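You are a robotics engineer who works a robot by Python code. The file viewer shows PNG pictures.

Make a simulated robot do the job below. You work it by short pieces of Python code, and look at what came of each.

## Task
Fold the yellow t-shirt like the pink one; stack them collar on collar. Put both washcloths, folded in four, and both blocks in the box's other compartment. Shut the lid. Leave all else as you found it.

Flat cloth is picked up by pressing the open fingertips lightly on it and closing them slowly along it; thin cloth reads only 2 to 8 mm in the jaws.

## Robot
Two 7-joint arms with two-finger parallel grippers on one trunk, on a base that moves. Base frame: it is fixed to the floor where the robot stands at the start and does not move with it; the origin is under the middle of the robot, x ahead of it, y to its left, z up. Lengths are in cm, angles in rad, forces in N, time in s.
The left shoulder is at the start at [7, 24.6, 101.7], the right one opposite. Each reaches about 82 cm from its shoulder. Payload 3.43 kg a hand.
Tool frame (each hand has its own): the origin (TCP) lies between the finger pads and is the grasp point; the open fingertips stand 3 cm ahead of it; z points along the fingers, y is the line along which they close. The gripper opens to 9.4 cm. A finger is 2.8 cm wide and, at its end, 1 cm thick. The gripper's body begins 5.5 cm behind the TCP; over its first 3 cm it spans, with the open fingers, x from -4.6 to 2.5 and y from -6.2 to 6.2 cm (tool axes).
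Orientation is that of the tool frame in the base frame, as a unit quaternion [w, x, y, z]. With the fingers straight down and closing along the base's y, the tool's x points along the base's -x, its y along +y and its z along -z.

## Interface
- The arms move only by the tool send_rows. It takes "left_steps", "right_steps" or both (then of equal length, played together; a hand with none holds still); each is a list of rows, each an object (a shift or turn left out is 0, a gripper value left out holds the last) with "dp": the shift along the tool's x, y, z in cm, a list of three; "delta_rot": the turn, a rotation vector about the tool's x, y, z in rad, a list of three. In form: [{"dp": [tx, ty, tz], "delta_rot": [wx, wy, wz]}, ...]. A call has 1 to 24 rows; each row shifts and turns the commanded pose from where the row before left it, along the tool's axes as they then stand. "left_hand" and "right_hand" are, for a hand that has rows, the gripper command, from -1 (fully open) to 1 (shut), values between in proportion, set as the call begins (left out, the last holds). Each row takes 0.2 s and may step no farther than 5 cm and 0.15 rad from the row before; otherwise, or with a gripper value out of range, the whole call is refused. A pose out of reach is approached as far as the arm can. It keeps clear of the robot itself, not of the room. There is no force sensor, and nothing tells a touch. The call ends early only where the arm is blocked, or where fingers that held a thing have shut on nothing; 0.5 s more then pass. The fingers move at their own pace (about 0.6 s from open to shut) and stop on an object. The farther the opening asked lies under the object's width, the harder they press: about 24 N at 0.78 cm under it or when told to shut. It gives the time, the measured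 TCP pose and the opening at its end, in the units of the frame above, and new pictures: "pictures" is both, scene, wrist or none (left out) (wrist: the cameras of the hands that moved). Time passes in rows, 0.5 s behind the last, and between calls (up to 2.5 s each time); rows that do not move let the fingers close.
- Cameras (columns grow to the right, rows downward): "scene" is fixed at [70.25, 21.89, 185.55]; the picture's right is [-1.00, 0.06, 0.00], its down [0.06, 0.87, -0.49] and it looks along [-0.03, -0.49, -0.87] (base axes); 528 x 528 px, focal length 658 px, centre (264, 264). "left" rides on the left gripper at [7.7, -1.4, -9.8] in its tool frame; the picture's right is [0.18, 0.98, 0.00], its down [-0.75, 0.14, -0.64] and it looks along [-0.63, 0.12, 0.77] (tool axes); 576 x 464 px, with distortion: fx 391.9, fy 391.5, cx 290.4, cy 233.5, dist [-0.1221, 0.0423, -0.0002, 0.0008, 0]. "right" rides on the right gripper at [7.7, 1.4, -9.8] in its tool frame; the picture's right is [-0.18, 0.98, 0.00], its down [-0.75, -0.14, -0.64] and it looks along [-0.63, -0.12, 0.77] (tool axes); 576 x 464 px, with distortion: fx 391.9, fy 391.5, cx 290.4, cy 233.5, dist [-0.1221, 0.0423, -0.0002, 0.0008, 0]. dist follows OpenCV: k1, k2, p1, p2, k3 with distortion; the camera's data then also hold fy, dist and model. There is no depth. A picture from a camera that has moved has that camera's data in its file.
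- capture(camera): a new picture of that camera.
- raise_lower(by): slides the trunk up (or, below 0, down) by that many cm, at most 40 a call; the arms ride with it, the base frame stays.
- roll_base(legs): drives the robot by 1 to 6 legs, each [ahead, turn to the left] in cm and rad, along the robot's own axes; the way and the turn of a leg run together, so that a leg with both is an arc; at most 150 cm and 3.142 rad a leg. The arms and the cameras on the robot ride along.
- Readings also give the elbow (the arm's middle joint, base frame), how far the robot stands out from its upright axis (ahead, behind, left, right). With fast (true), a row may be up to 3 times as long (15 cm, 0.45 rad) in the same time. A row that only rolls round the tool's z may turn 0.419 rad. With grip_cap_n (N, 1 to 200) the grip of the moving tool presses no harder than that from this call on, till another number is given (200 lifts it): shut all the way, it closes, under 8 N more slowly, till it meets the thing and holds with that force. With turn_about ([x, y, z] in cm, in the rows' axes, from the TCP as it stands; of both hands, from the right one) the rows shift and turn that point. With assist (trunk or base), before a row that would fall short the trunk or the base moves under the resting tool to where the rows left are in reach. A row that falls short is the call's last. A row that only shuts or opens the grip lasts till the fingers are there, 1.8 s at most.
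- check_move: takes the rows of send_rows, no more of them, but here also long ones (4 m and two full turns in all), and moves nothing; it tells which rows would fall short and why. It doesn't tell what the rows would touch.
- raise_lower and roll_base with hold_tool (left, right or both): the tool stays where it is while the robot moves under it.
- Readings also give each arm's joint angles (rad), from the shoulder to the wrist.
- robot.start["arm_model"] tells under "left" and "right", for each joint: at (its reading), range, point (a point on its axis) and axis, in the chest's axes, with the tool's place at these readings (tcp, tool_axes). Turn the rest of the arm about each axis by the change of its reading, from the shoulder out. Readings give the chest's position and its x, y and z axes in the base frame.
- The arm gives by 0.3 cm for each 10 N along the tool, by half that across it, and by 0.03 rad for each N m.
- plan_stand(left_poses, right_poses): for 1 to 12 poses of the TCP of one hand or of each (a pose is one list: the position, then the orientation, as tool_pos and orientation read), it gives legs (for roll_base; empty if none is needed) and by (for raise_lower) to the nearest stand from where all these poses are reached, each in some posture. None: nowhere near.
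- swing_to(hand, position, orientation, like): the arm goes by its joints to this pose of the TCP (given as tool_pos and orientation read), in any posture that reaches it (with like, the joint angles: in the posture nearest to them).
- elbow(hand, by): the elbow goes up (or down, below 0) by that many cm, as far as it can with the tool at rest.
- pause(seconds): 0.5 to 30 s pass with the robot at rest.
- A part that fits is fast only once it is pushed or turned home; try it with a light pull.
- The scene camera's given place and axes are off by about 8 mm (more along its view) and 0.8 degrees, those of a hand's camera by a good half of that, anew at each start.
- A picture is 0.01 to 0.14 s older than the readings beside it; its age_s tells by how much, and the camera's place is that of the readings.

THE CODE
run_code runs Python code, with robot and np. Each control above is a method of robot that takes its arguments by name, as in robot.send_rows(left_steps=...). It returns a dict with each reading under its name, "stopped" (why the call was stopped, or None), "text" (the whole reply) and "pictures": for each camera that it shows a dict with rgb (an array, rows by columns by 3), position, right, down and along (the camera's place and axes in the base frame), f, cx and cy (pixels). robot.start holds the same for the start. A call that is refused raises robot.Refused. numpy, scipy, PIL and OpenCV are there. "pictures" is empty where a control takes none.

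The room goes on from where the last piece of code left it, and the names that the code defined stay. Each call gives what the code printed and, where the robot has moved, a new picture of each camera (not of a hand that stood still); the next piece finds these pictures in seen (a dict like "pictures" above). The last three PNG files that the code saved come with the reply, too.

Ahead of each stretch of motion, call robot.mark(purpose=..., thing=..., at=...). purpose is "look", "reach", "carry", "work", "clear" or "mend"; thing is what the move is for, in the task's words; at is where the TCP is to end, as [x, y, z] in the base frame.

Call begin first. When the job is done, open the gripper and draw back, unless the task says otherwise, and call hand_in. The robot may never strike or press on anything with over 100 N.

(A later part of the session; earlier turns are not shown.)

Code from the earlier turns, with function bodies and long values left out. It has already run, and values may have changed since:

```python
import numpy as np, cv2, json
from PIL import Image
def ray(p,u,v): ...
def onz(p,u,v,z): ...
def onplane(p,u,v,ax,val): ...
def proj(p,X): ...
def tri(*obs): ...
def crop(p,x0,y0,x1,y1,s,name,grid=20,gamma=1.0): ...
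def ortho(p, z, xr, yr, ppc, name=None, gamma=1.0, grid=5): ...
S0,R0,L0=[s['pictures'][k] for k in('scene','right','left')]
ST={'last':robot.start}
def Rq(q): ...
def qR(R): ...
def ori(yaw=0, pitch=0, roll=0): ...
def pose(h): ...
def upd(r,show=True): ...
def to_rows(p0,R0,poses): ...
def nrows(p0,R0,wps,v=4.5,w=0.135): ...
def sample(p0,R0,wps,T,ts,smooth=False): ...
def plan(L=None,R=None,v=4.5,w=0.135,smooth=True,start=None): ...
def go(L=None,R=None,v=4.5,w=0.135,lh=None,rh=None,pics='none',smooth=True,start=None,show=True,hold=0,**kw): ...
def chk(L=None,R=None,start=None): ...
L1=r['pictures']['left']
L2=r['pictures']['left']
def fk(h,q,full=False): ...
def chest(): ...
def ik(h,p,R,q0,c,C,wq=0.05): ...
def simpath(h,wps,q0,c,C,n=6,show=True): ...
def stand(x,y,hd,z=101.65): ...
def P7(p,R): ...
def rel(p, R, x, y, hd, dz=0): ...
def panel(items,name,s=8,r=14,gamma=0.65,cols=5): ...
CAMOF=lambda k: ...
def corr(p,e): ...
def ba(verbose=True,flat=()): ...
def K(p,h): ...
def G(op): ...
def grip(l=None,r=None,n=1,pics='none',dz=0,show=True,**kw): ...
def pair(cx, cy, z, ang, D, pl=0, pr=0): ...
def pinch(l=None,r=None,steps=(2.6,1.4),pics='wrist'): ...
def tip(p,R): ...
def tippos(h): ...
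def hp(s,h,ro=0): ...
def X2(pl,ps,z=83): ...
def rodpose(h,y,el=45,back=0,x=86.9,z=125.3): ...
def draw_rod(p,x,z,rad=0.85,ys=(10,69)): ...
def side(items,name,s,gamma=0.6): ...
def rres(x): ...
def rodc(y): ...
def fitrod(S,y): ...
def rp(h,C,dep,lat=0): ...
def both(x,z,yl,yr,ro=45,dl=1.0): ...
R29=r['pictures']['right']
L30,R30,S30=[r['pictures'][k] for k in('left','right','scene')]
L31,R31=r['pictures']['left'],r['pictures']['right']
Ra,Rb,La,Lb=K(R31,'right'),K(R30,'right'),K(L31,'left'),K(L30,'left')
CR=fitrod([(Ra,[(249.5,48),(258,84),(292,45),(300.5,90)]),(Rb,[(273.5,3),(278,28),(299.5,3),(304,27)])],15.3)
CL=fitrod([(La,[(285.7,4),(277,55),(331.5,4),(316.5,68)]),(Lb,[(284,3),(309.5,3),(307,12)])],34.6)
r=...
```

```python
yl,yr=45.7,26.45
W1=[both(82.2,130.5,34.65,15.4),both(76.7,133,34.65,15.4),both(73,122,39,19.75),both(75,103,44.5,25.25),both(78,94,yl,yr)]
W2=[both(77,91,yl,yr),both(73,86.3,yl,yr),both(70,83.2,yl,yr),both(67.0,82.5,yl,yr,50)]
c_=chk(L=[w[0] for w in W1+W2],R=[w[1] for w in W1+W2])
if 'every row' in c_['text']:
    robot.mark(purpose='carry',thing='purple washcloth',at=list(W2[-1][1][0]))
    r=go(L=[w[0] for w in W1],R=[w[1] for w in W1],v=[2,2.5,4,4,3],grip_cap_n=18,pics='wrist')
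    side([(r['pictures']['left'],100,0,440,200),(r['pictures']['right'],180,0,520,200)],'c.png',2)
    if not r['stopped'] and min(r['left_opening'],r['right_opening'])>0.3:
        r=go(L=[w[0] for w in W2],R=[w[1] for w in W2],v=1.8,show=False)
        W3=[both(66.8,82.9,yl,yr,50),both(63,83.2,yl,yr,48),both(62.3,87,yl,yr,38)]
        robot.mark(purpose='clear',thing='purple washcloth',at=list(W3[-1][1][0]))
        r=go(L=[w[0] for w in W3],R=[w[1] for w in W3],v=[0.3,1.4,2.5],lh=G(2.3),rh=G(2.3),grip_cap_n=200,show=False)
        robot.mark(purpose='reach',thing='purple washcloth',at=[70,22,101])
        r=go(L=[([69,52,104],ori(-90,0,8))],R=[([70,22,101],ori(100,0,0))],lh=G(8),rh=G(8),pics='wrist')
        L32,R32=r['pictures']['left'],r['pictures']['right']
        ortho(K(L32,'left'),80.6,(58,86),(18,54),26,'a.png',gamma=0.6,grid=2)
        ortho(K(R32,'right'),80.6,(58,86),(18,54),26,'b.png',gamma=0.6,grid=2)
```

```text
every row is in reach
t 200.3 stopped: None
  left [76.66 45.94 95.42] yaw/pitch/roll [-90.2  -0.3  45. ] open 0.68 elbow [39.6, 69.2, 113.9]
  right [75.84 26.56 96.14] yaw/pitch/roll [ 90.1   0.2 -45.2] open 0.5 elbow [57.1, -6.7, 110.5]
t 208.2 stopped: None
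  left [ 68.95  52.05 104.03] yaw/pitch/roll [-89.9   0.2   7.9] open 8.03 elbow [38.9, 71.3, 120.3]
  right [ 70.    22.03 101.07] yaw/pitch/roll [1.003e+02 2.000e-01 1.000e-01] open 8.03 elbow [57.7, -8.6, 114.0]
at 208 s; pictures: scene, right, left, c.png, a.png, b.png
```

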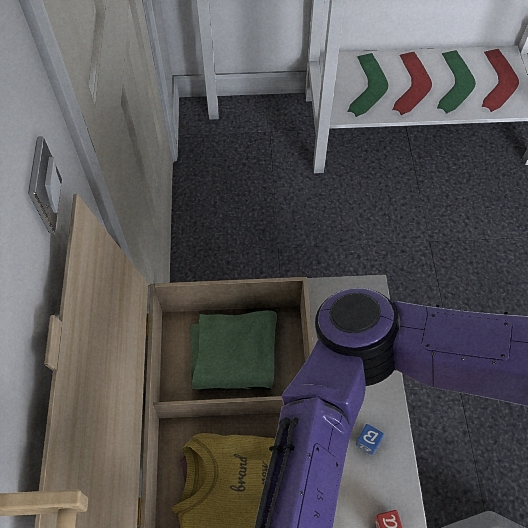

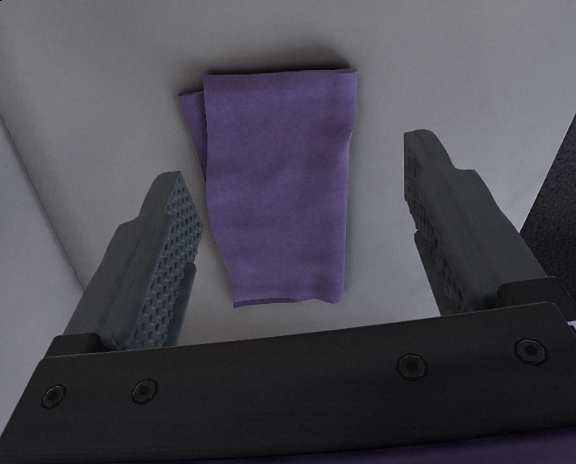

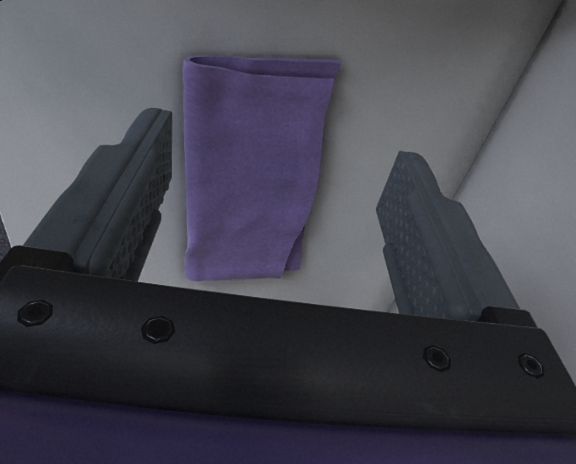

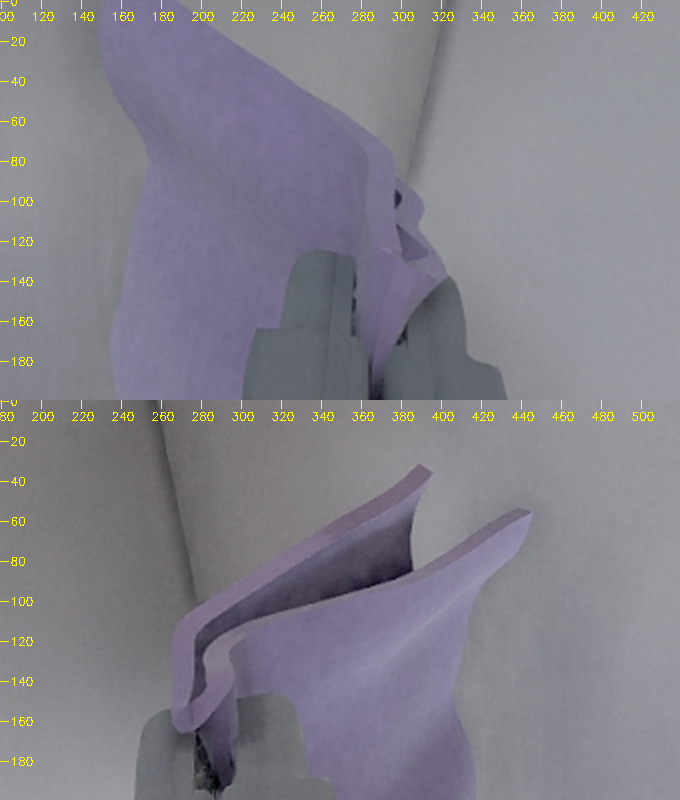

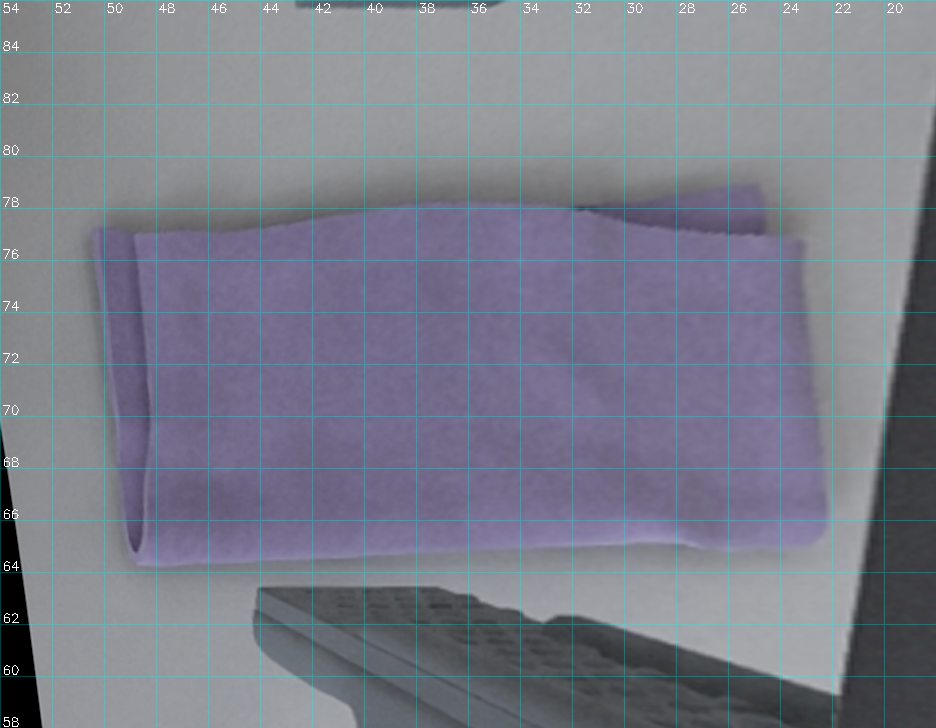

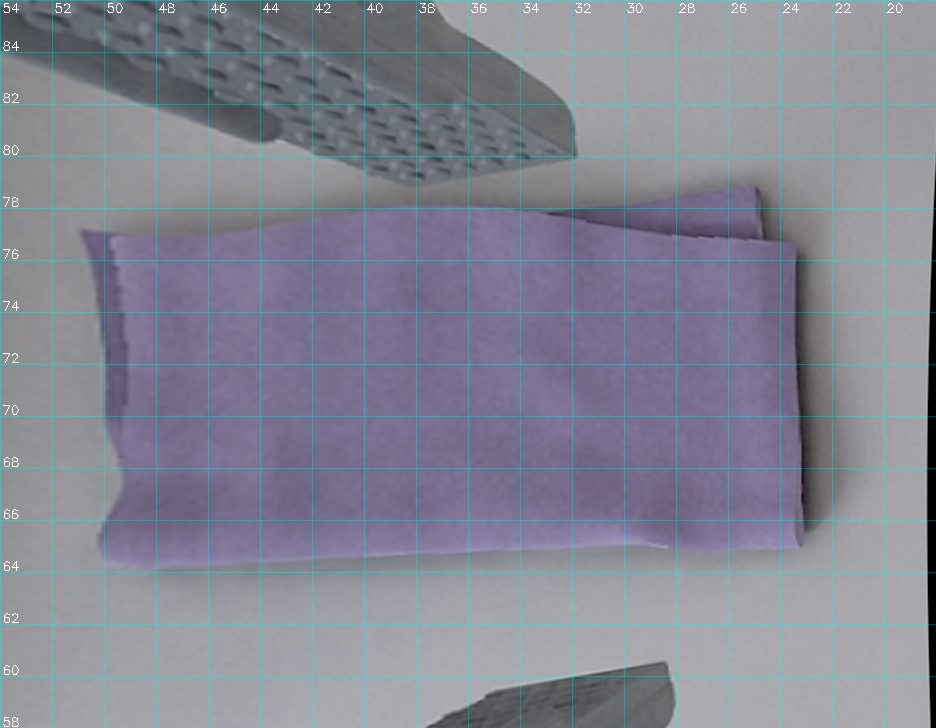

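```python
Rw=[([70.5,30,94],ori(141)),([71.3,36.5,87],ori(182))]
Lw=[([62,56,110],ori(-85,0,5)),([56,58,112],ori(-80,0,5))]
chk(L=Lw,R=Rw)
robot.mark(purpose='reach',thing='purple washcloth',at=[71.3,36.5,83.45])
r=go(L=Lw,R=Rw,rh=G(4.8),lh=-1,show=False)
r=go(R=[([71.3,36.5,84.4],ori(182)),([71.3,36.5,83.42],ori(182))],v=[1.3,0.5])
robot.mark(purpose='work',thing='purple washcloth',at=[70.5,35,98])
r=pinch(None,True,steps=(3.4,2.1))
crop(r['pictures']['right'],100,0,480,300,3,'a.png',gamma=0.55)
if ST['last']['right_opening']>0.4:
    r=go(R=[([71.3,36.5,88],ori(182)),([70.3,35,98],ori(176))],v=[1.5,2.2],pics='wrist')
    pl=robot.capture(camera='left')['pictures']['left']
    crop(pl,200,100,520,320,3,'b.png',gamma=0.55)
```

```text
every row is in reach
t 212.0 stopped: None
  left [ 56.04  57.99 111.97] yaw/pitch/roll [-79.9  -0.2   5.2] open 9.39 elbow [28.0, 77.3, 124.5]
  right [71.26 36.51 83.68] yaw/pitch/roll [-1.781e+02 -1.000e-01 -3.000e-01] open 4.84 elbow [57.7, 6.5, 109.5]
t 214.6 stopped: None
  left [ 55.97  57.96 111.97] yaw/pitch/roll [-79.9  -0.2   5.2] open 9.39 elbow [27.9, 77.3, 124.5]
  right [71.33 36.56 83.8 ] yaw/pitch/roll [-1.781e+02 -1.000e-01 -2.000e-01] open 1.02 elbow [57.7, 6.6, 109.6]
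t 217.0 stopped: None
  left [ 56.06  58.01 111.94] yaw/pitch/roll [-79.9  -0.1   5.1] open 9.39 elbow [27.9, 77.3, 124.6]
  right [70.22 35.   97.65] yaw/pitch/roll [ 1.76e+02 -2.00e-01  1.00e-01] open 0.96 elbow [60.09, 3.0, 115.9]
at 218 s; pictures: scene, right, left, a.png, b.png
```

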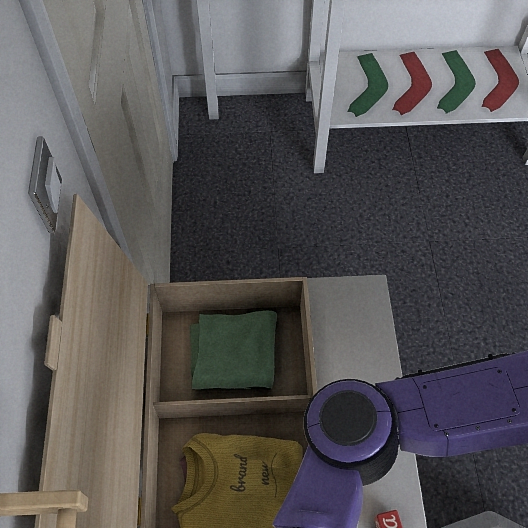

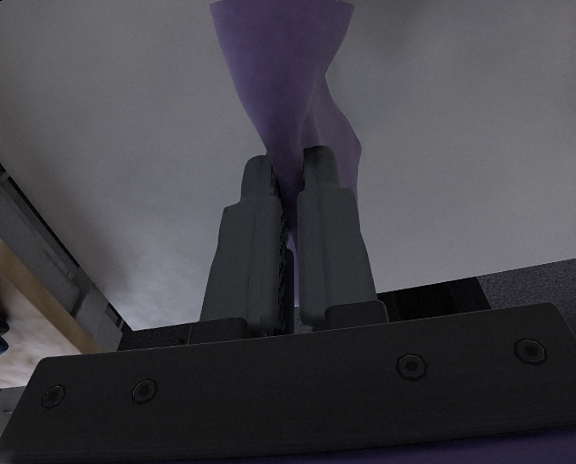

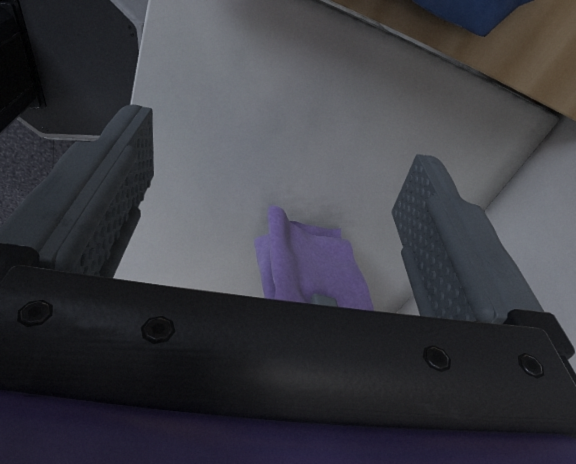

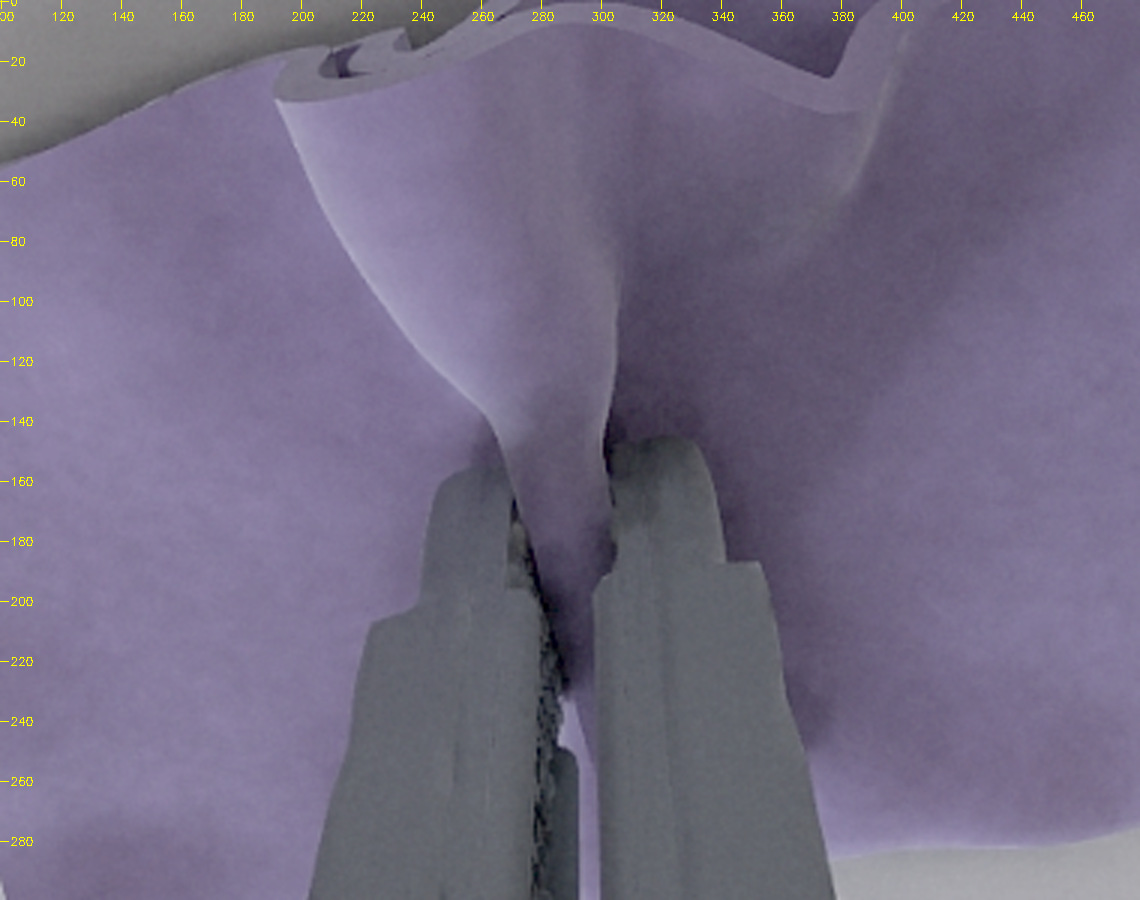

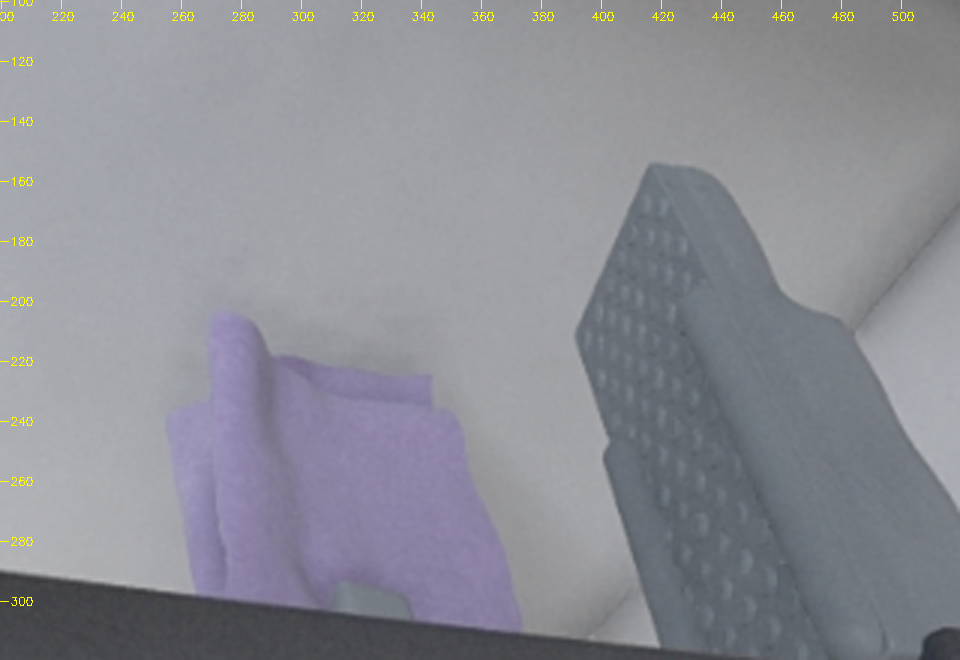

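```python
W=[tip([68,24,103.5],ori(150)),tip([71,-2,105],ori(110,0,-10)),tip([76,-19.5,103.5],ori(89,0,-30)),tip([79.3,-20.5,95.8],ori(89,0,-48))]
c_=chk(R=W)
if 'every row' in c_['text']:
    robot.mark(purpose='carry',thing='purple washcloth',at=list(W[-1][0]))
    r=go(R=W,v=[3.5,3.8,3.2,2.3],pics='both')
    crop(r['pictures']['scene'],130,250,380,430,4,'a.png',gamma=0.55)
```

```text
every row is in reach
t 224.4 stopped: None
  left [ 56.05  57.97 111.94] yaw/pitch/roll [-79.8  -0.1   5.1] open 9.39 elbow [27.9, 77.3, 124.5]
  right [ 77.06 -20.52  97.74] yaw/pitch/roll [ 88.7  -0.2 -47.5] open 0.87 elbow [32.8, -27.2, 123.3]
at 225 s; pictures: scene, right, a.png
```

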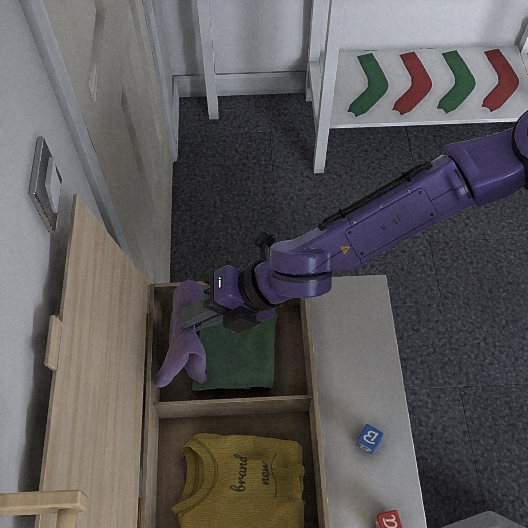

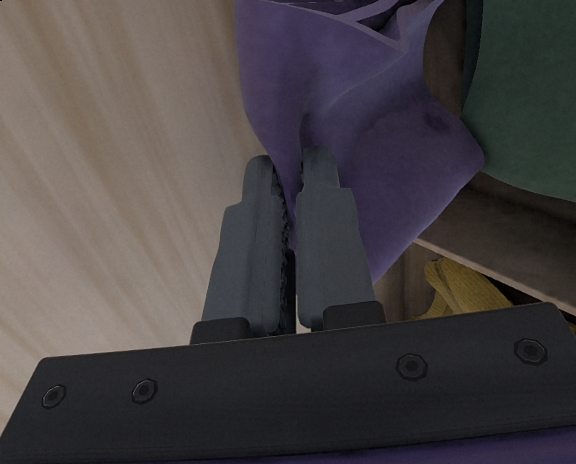

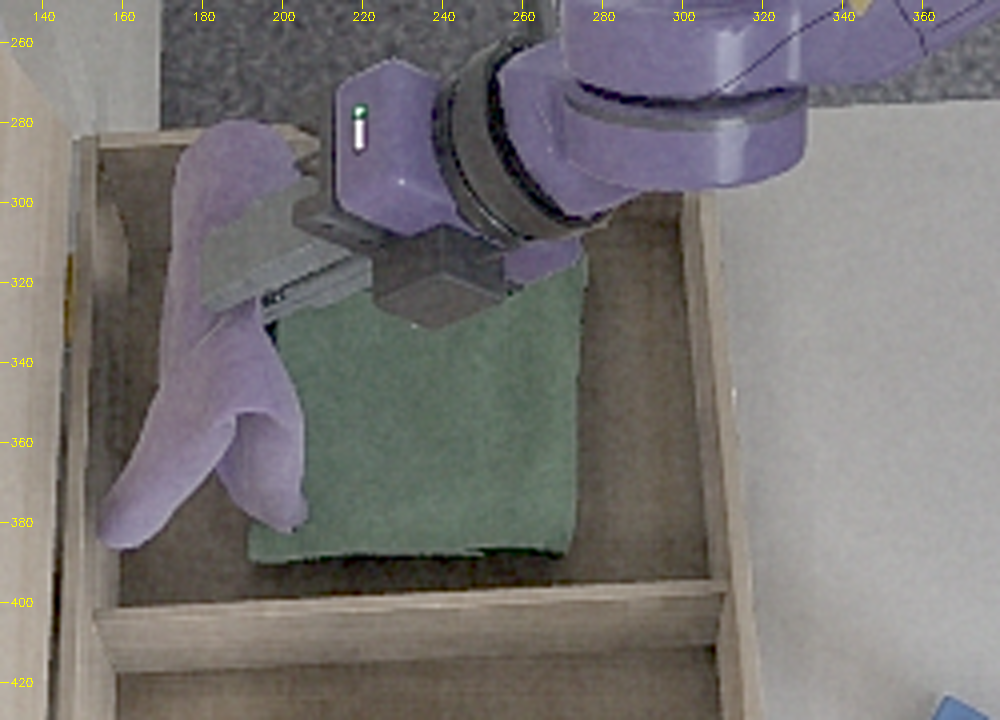

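```python
W2=[tip([78.6,-20.5,93.2],ori(89,0,-50)),tip([73,-20.5,91.6],ori(89,0,-50)),tip([70.5,-20.5,88.8],ori(89,0,-34)),tip([68.9,-20.5,86.3],ori(89,0,-19))]
c_=chk(R=W2)
if 'every row' in c_['text']:
    robot.mark(purpose='carry',thing='purple washcloth',at=list(W2[-1][0]))
    r=go(R=W2,v=1.5,w=0.1,pics='both')
    crop(r['pictures']['scene'],130,250,380,430,4,'a.png',gamma=0.55)
    crop(r['pictures']['right'],0,0,576,330,2,'b.png',gamma=0.55)
```

```text
every row is in reach
t 228.3 stopped: None
  left [ 56.03  57.98 111.96] yaw/pitch/roll [-79.8  -0.1   5.1] open 9.39 elbow [27.9, 77.3, 124.6]
  right [ 67.95 -20.51  89.12] yaw/pitch/roll [ 89.4   0.4 -19.4] open 0.84 elbow [34.0, -26.9, 125.1]
at 228 s; pictures: scene, right, a.png, b.png
```

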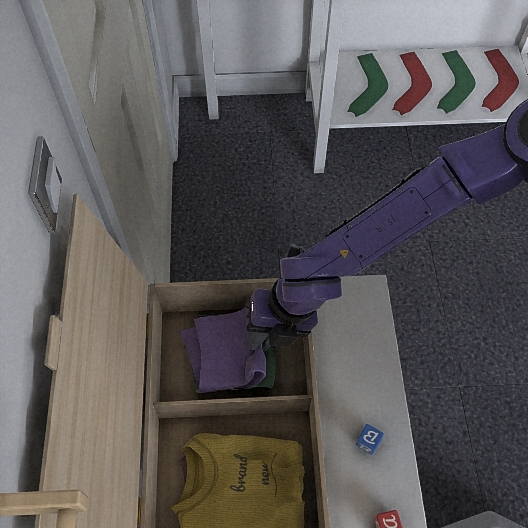

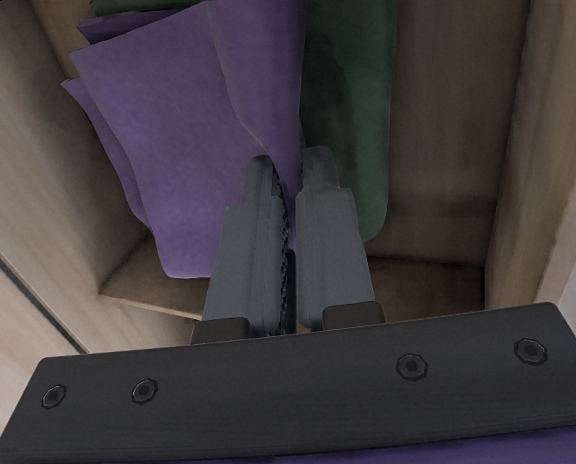

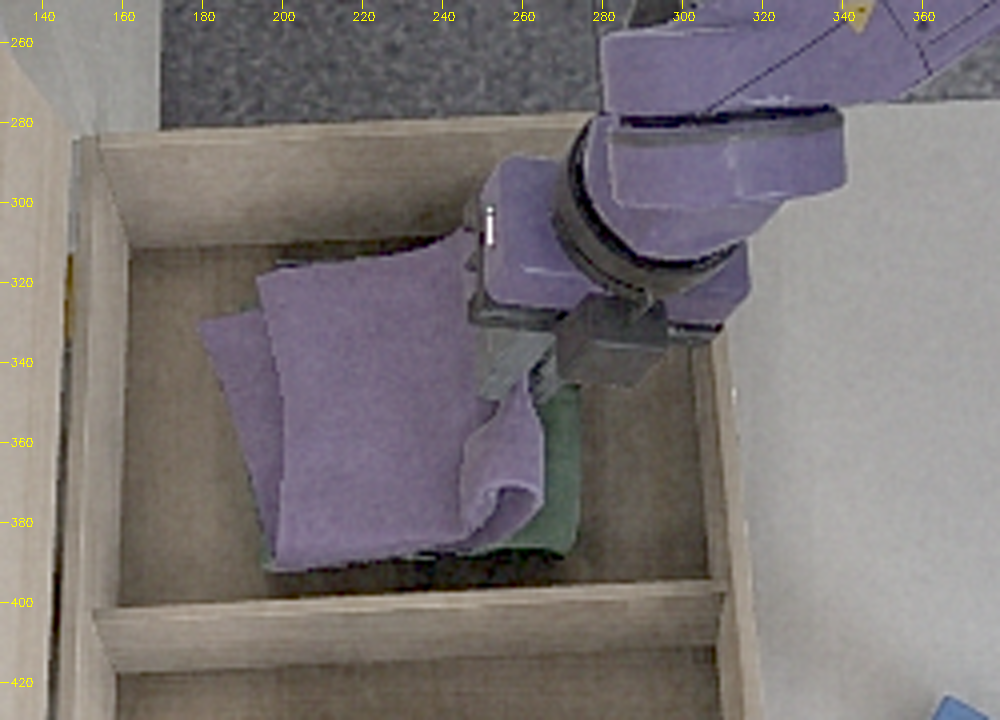

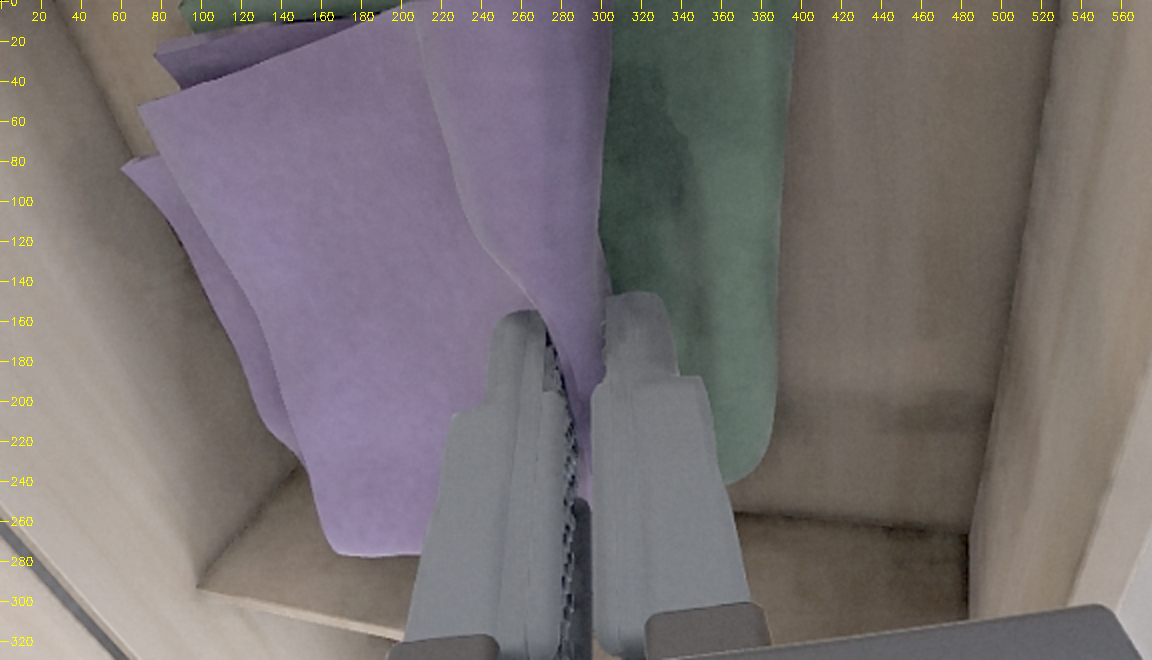

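```python
r=go(R=[tip([67.9,-20.5,84.8],ori(89,0,-12))],v=1.0,show=False)
robot.mark(purpose='clear',thing='purple washcloth',at=[57,-15,101])
r=go(R=[tip([67.8,-20.5,85.0],ori(89,0,-11)),tip([65.3,-20.5,85.3],ori(89,0,-4)),tip([65.3,-20.5,89],ori(89,0,-2)),tip([63,-19,95.5],ori(89,0,0)),tip([55,-15,97],ori(92,0,0))],v=[0.12,1.2,2.5,4,4],rh=G(2.6),pics='both')
R33,S33=r['pictures']['right'],r['pictures']['scene']
crop(S33,130,250,380,430,4,'a.png',gamma=0.55)
crop(R33,240,60,480,330,4,'b.png',gamma=0.6)
crop(S30,340,410,430,528,8,'c.png',gamma=0.6) if False else crop(S0,340,410,430,528,8,'c.png',gamma=0.6)
```

```text
t 233.0 stopped: None
  left [ 56.01  57.98 111.96] yaw/pitch/roll [-79.8  -0.1   5.1] open 9.39 elbow [27.9, 77.3, 124.5]
  right [ 54.83 -14.96 100.05] yaw/pitch/roll [91.8  0.   0.2] open 2.64 elbow [25.1, -24.9, 131.1]
at 233 s; pictures: scene, right, a.png, b.png, c.png
```

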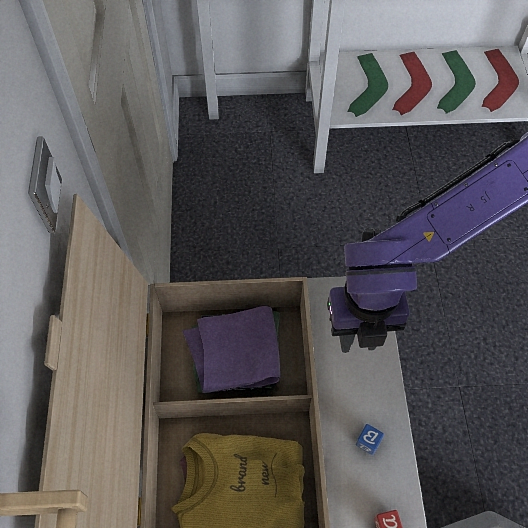

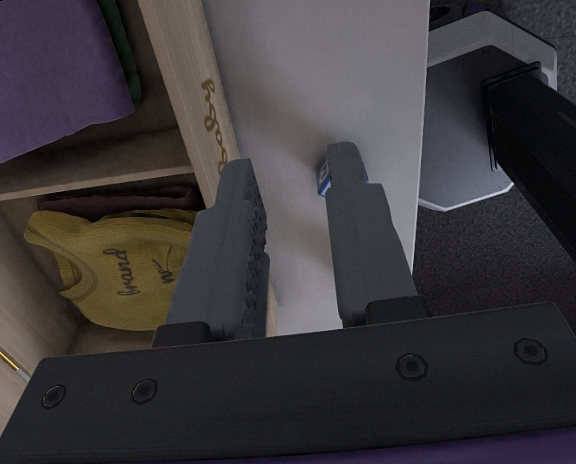

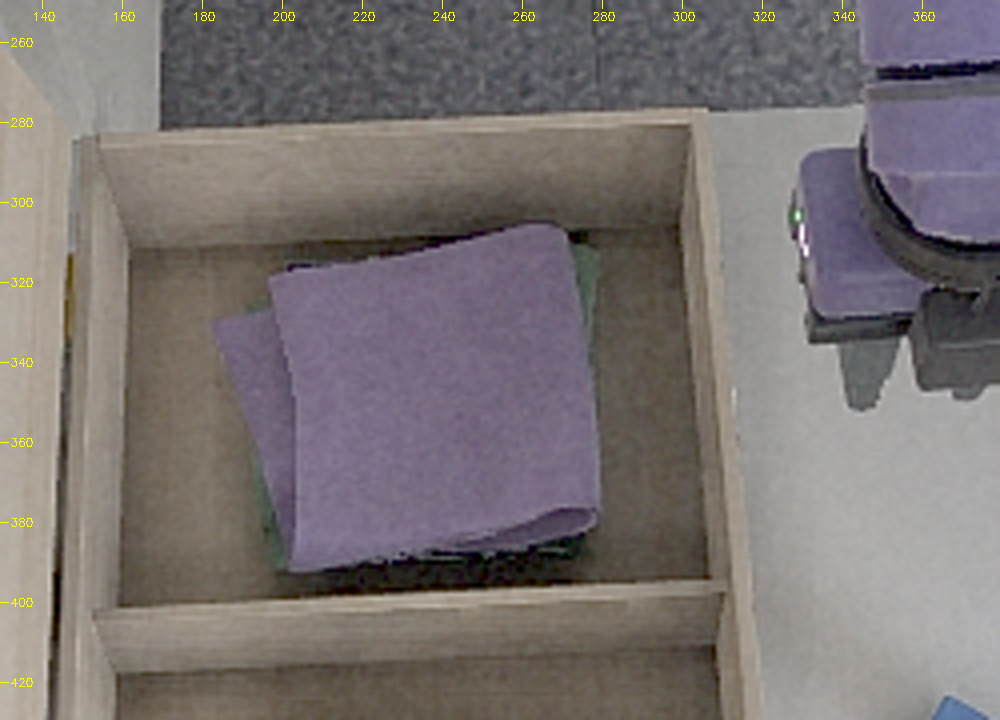

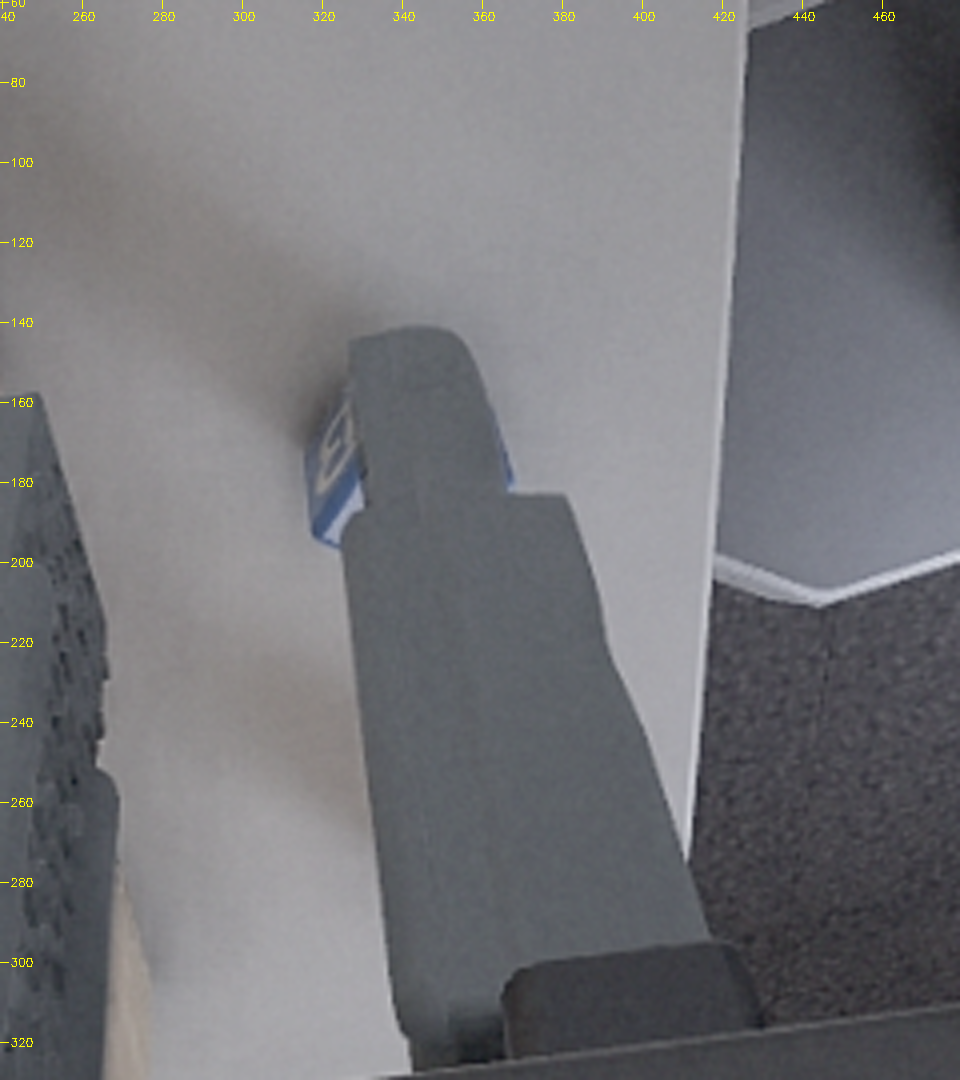

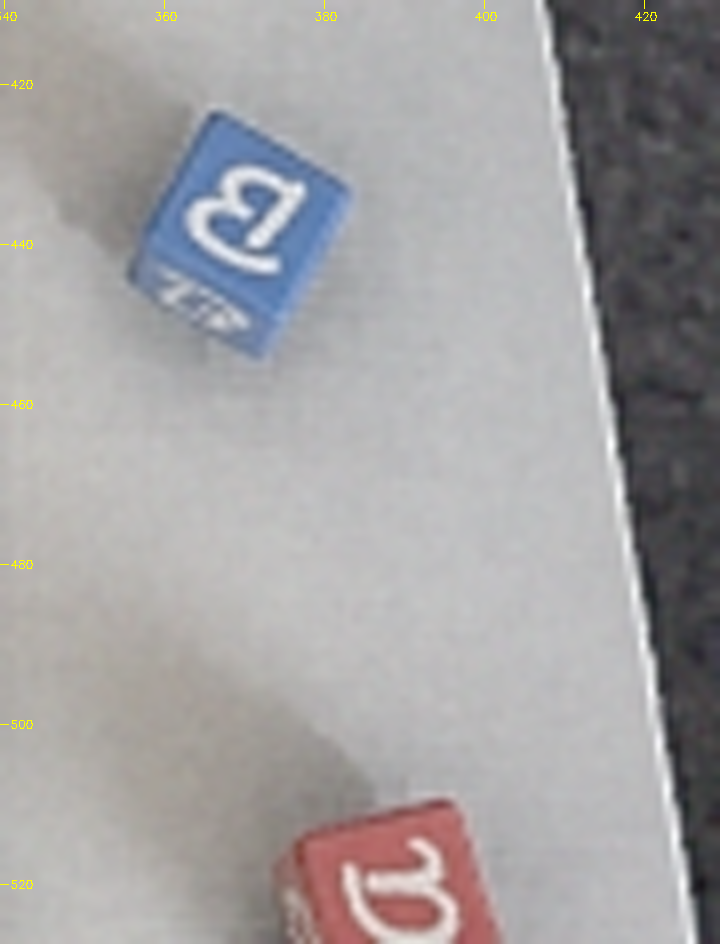

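```python
A=ortho(K(R29,'right'),83.4,(45,58),(-10,12),40,None,gamma=0.6,grid=1)
B=ortho(K(S33,'scene'),83.4,(45,58),(-10,12),40,None,gamma=0.6,grid=1)
Image.fromarray(np.vstack([A,B])).save('a.png')
ortho(K(S33,'scene'),81.5,(58,88),(-32,-8),30,'b.png',gamma=0.6,grid=2)
Sc=K(S33,'scene')
for uv in[(299.5,306.5),(305.5,397),(162.5,311.5)]: print('floor corner',onz(Sc,*uv,80.65).round(1))
for uv in[(302.5,280.5),(311.5,397),(154.5,286)]: print('rim inner',onz(Sc,*uv,90.3).round(1))
```

```text
floor corner [ 60.6 -29.3  80.6]
floor corner [ 61.2 -12.8  80.6]
floor corner [ 84.8 -29.9  80.6]
rim inner [ 60.6 -29.3  90.3]
rim inner [61.2 -9.6 90.3]
rim inner [ 84.9 -29.9  90.3]
at 233 s; pictures: a.png, b.png
```

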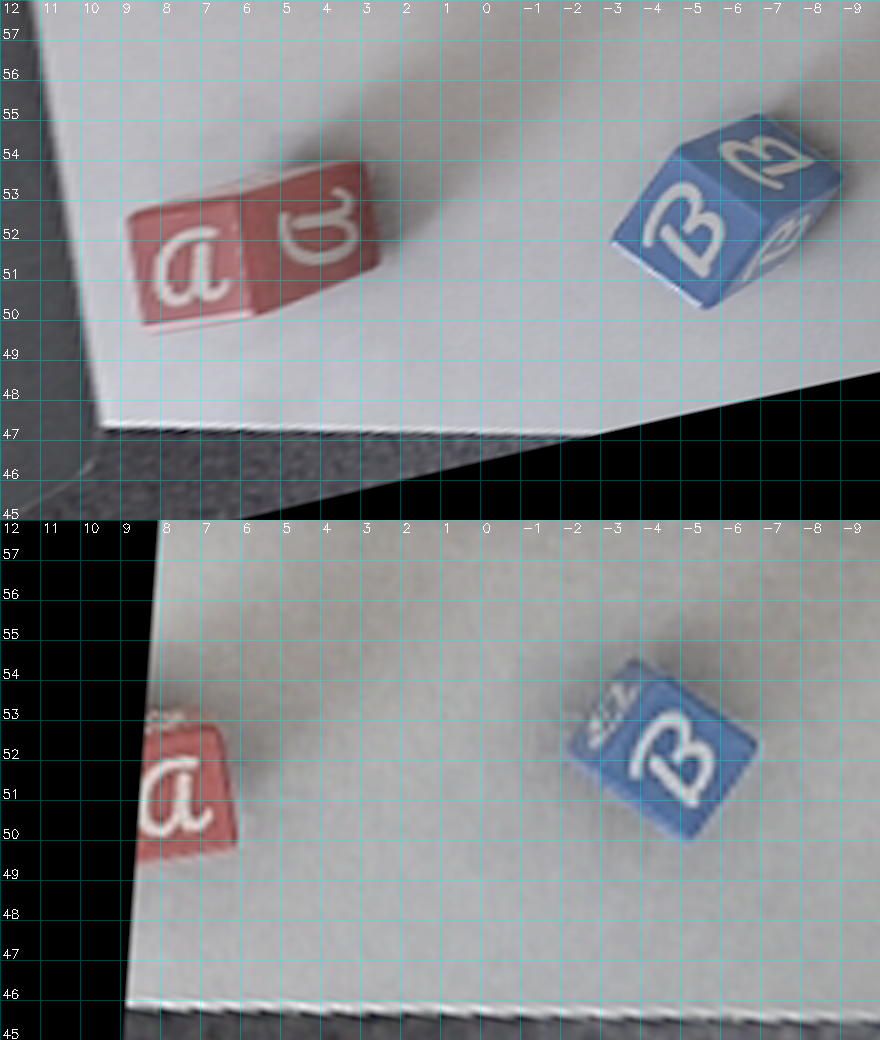

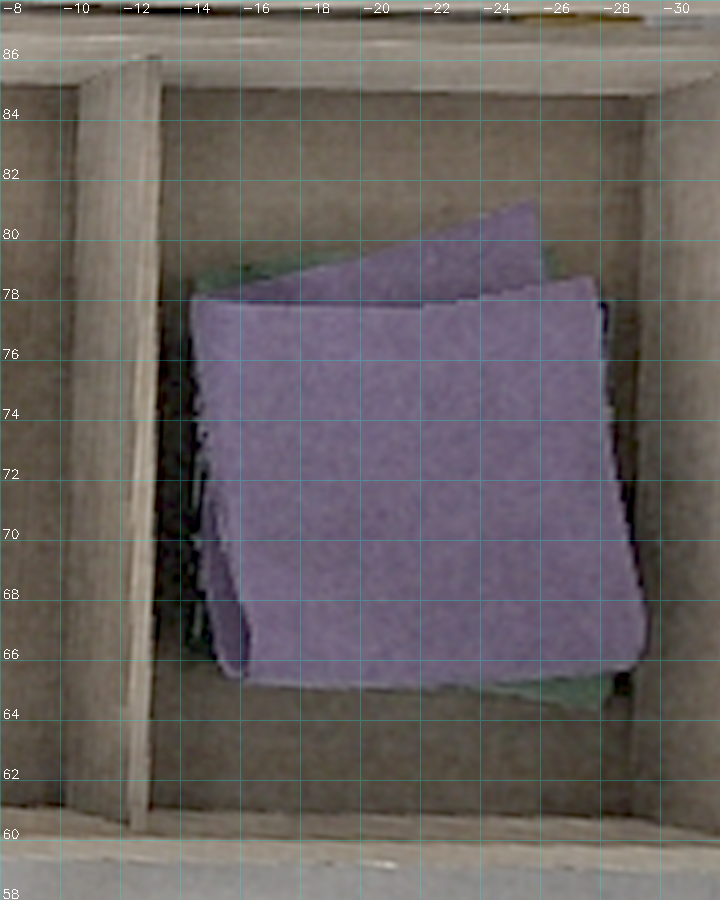

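```python
def blk(c,yaw,dz=0,pitch=15):
    R=ori(yaw,pitch);return tip(np.array([c[0],c[1],c[2]+dz])+1.0*R.apply([0,0,1]),R)
BB=(52.2,-4.9,82.1)
W=[blk(BB,60,9),blk(BB,54.3,4.5)]
place=[blk(BB,54.3,0),blk(BB,54.3,12),blk((66,-14,96),25),blk((81.5,-20.6,92),-1),blk((82.8,-20.6,82.75),-1)]
c_=chk(R=W+place)
robot.mark(purpose='reach',thing='blue block',at=list(blk(BB,54.3)[0]))
r=go(R=W,v=3.5,rh=G(5.5),pics='wrist');R34=r['pictures']['right']
ortho(K(R34,'right'),83.05,(47,58),(-11,1),60,'a.png',gamma=0.6,grid=1)
```

```text
right hand would fall short: row 1, 4, 5, 6 (row 1: joint 4 at its end (1 is at the shoulder); short by 4.2 cm and 0.209 rad; another posture of the arm reaches the last pose; with assist the robot looks for a place from which the rows are in reach)
t 233.9 stopped: None
  left [ 56.08  57.93 111.95] yaw/pitch/roll [-79.9  -0.2   5.1] open 9.39 elbow [27.9, 77.3, 124.6]
  right [53.46 -9.75 98.69] yaw/pitch/roll [80.5  5.4 -0.8] open 5.55 elbow [24.8, -25.2, 129.9]
at 234 s; pictures: scene, right, a.png
```

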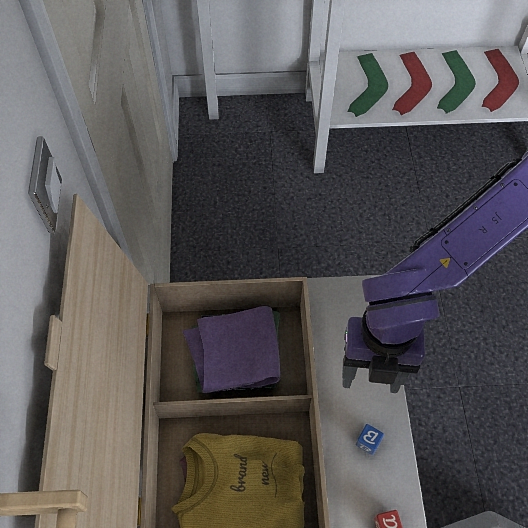

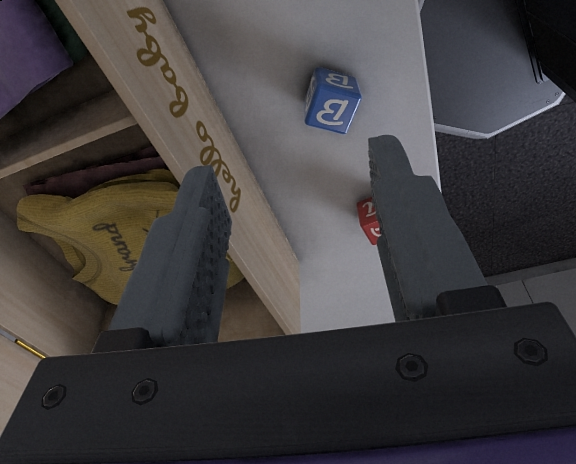

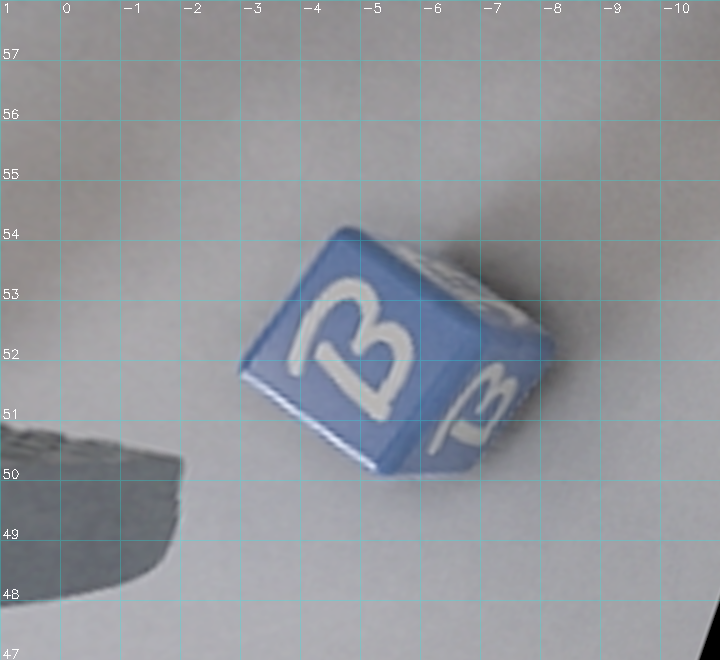

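```python
BB=(52.15,-5.0,82.1);RB=(51.3,7.5,82.1)
seq=[blk(BB,60,9),blk(BB,54.3,0),blk(BB,54.3,12),blk((66,-14,96),25),blk((81.5,-20.6,92),-1),blk((82.8,-20.6,82.75),-1),blk((80,-19,96),10),blk((60,0,96),70),blk(RB,98.8,6),blk(RB,98.8,0),blk(RB,98.8,12),blk((66,-8,96),40),blk((82.8,-15.2,82.75),-1)]
for hd in(-4,-8,-12):
    print(hd);chk(R=[rel(p,R,18.8,24,hd) for p,R in seq])
simpath('right',seq,ST['last']['right_joint angles'],*stand(18.8,24,-8,121.5));
```

```text
-4
every row is in reach
-8
every row is in reach
-12
every row is in reach
right [51.9 -5.4 93. ] err 0.39 q [1.02 1.45 1.78 2.34 1.   1.32 2.46] elbow [ 24. -30. 119.]
right [51.8 -5.4 84. ] err 0.0 q [0.87 1.34 1.67 2.2  0.83 1.11 2.67] elbow [ 26. -30. 116.]
right [51.8 -5.4 96. ] err 0.0 q [1.06 1.49 1.83 2.39 1.01 1.39 2.56] elbow [ 23. -30. 120.]
right [ 65.5 -14.2  97.9] err 0.0 q [1.17 1.24 1.89 1.87 0.97 1.53 2.74] elbow [ 30. -29. 118.]
right [ 81.  -20.6  93.9] err 0.01 q [1.25 0.71 1.87 0.99 0.86 1.49 2.84] elbow [ 43. -21. 115.]
right [ 82.3 -20.6  84.7] err 0.0 q [1.15 0.51 1.91 0.63 0.91 1.28 2.76] elbow [ 45. -16. 111.]
right [ 79.5 -19.1  97.9] err 0.01 q [1.3  0.8  1.86 1.14 0.89 1.58 2.68] elbow [ 41. -23. 116.]
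right [59.8 -0.5 97.9] err 0.01 q [1.21 1.11 1.81 2.1  1.02 1.59 2.27] elbow [ 33. -28. 117.]
right [51.4  7.  90. ] err 0.0 q [1.09 1.01 1.63 2.24 0.88 1.48 2.06] elbow [ 35. -26. 113.]
right [51.4  7.  84. ] err 0.02 q [0.99 0.96 1.57 2.13 0.81 1.36 2.07] elbow [ 35. -25. 111.]
right [51.4  7.  96. ] err 0.0 q [1.19 1.04 1.71 2.31 0.98 1.61 2.05] elbow [ 35. -27. 116.]
right [65.6 -8.3 97.9] err 0.0 q [1.19 1.14 1.86 1.91 0.97 1.56 2.59] elbow [ 33. -28. 117.]
right [ 82.3 -15.2  84.7] err 0.01 q [1.13 0.52 1.87 0.81 0.84 1.3  2.94] elbow [ 45. -17. 111.]
at 234 s; pictures: scene
```

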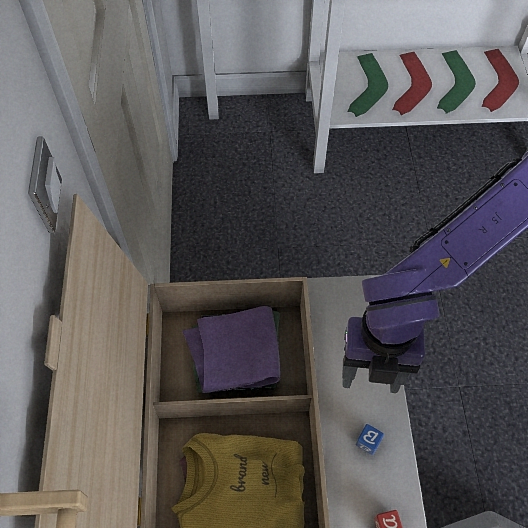

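```python
robot.mark(purpose='reach',thing='blue block',at=list(blk(BB,54.3)[0]))
r=upd(robot.roll_base(legs=[[0,float(np.radians(-19))]],hold_tool='right'))
def safe(L=None,R=None,**kw):
    for h,W in(('L',L),('R',R)):
        if W is not None:
            c_=robot.check_move(**{('left' if h=='L' else 'right')+'_steps':to_rows(*pose('left' if h=='L' else 'right'),W)})
            if 'every row' not in c_['text']: raise RuntimeError(c_['text'])
    return go(L=L,R=R,**kw)
r=safe(R=[blk(BB,57,8),blk(BB,54.3,4.3)],v=3.5,rh=G(5.5),pics='wrist');R34=r['pictures']['right']
ortho(K(R34,'right'),83.05,(47,58),(-11,1),60,'a.png',gamma=0.6,grid=1)
```

```text
t 237.6 stopped: None
  left [ 65.13  43.87 111.91] yaw/pitch/roll [-99.   -0.2   5.2] open 9.39 elbow [44.9, 71.4, 124.4]
  right [53.36 -9.84 98.7 ] yaw/pitch/roll [80.1  5.3 -0.7] open 5.55 elbow [25.0, -30.2, 120.5]
t 239.7 stopped: None
  left [ 65.09  43.88 111.92] yaw/pitch/roll [-99.   -0.2   5.2] open 9.39 elbow [44.9, 71.4, 124.4]
  right [51.92 -5.49 88.26] yaw/pitch/roll [54.6 15.1 -0. ] open 5.55 elbow [25.3, -30.0, 118.6]
at 240 s; pictures: scene, right, left, a.png
```

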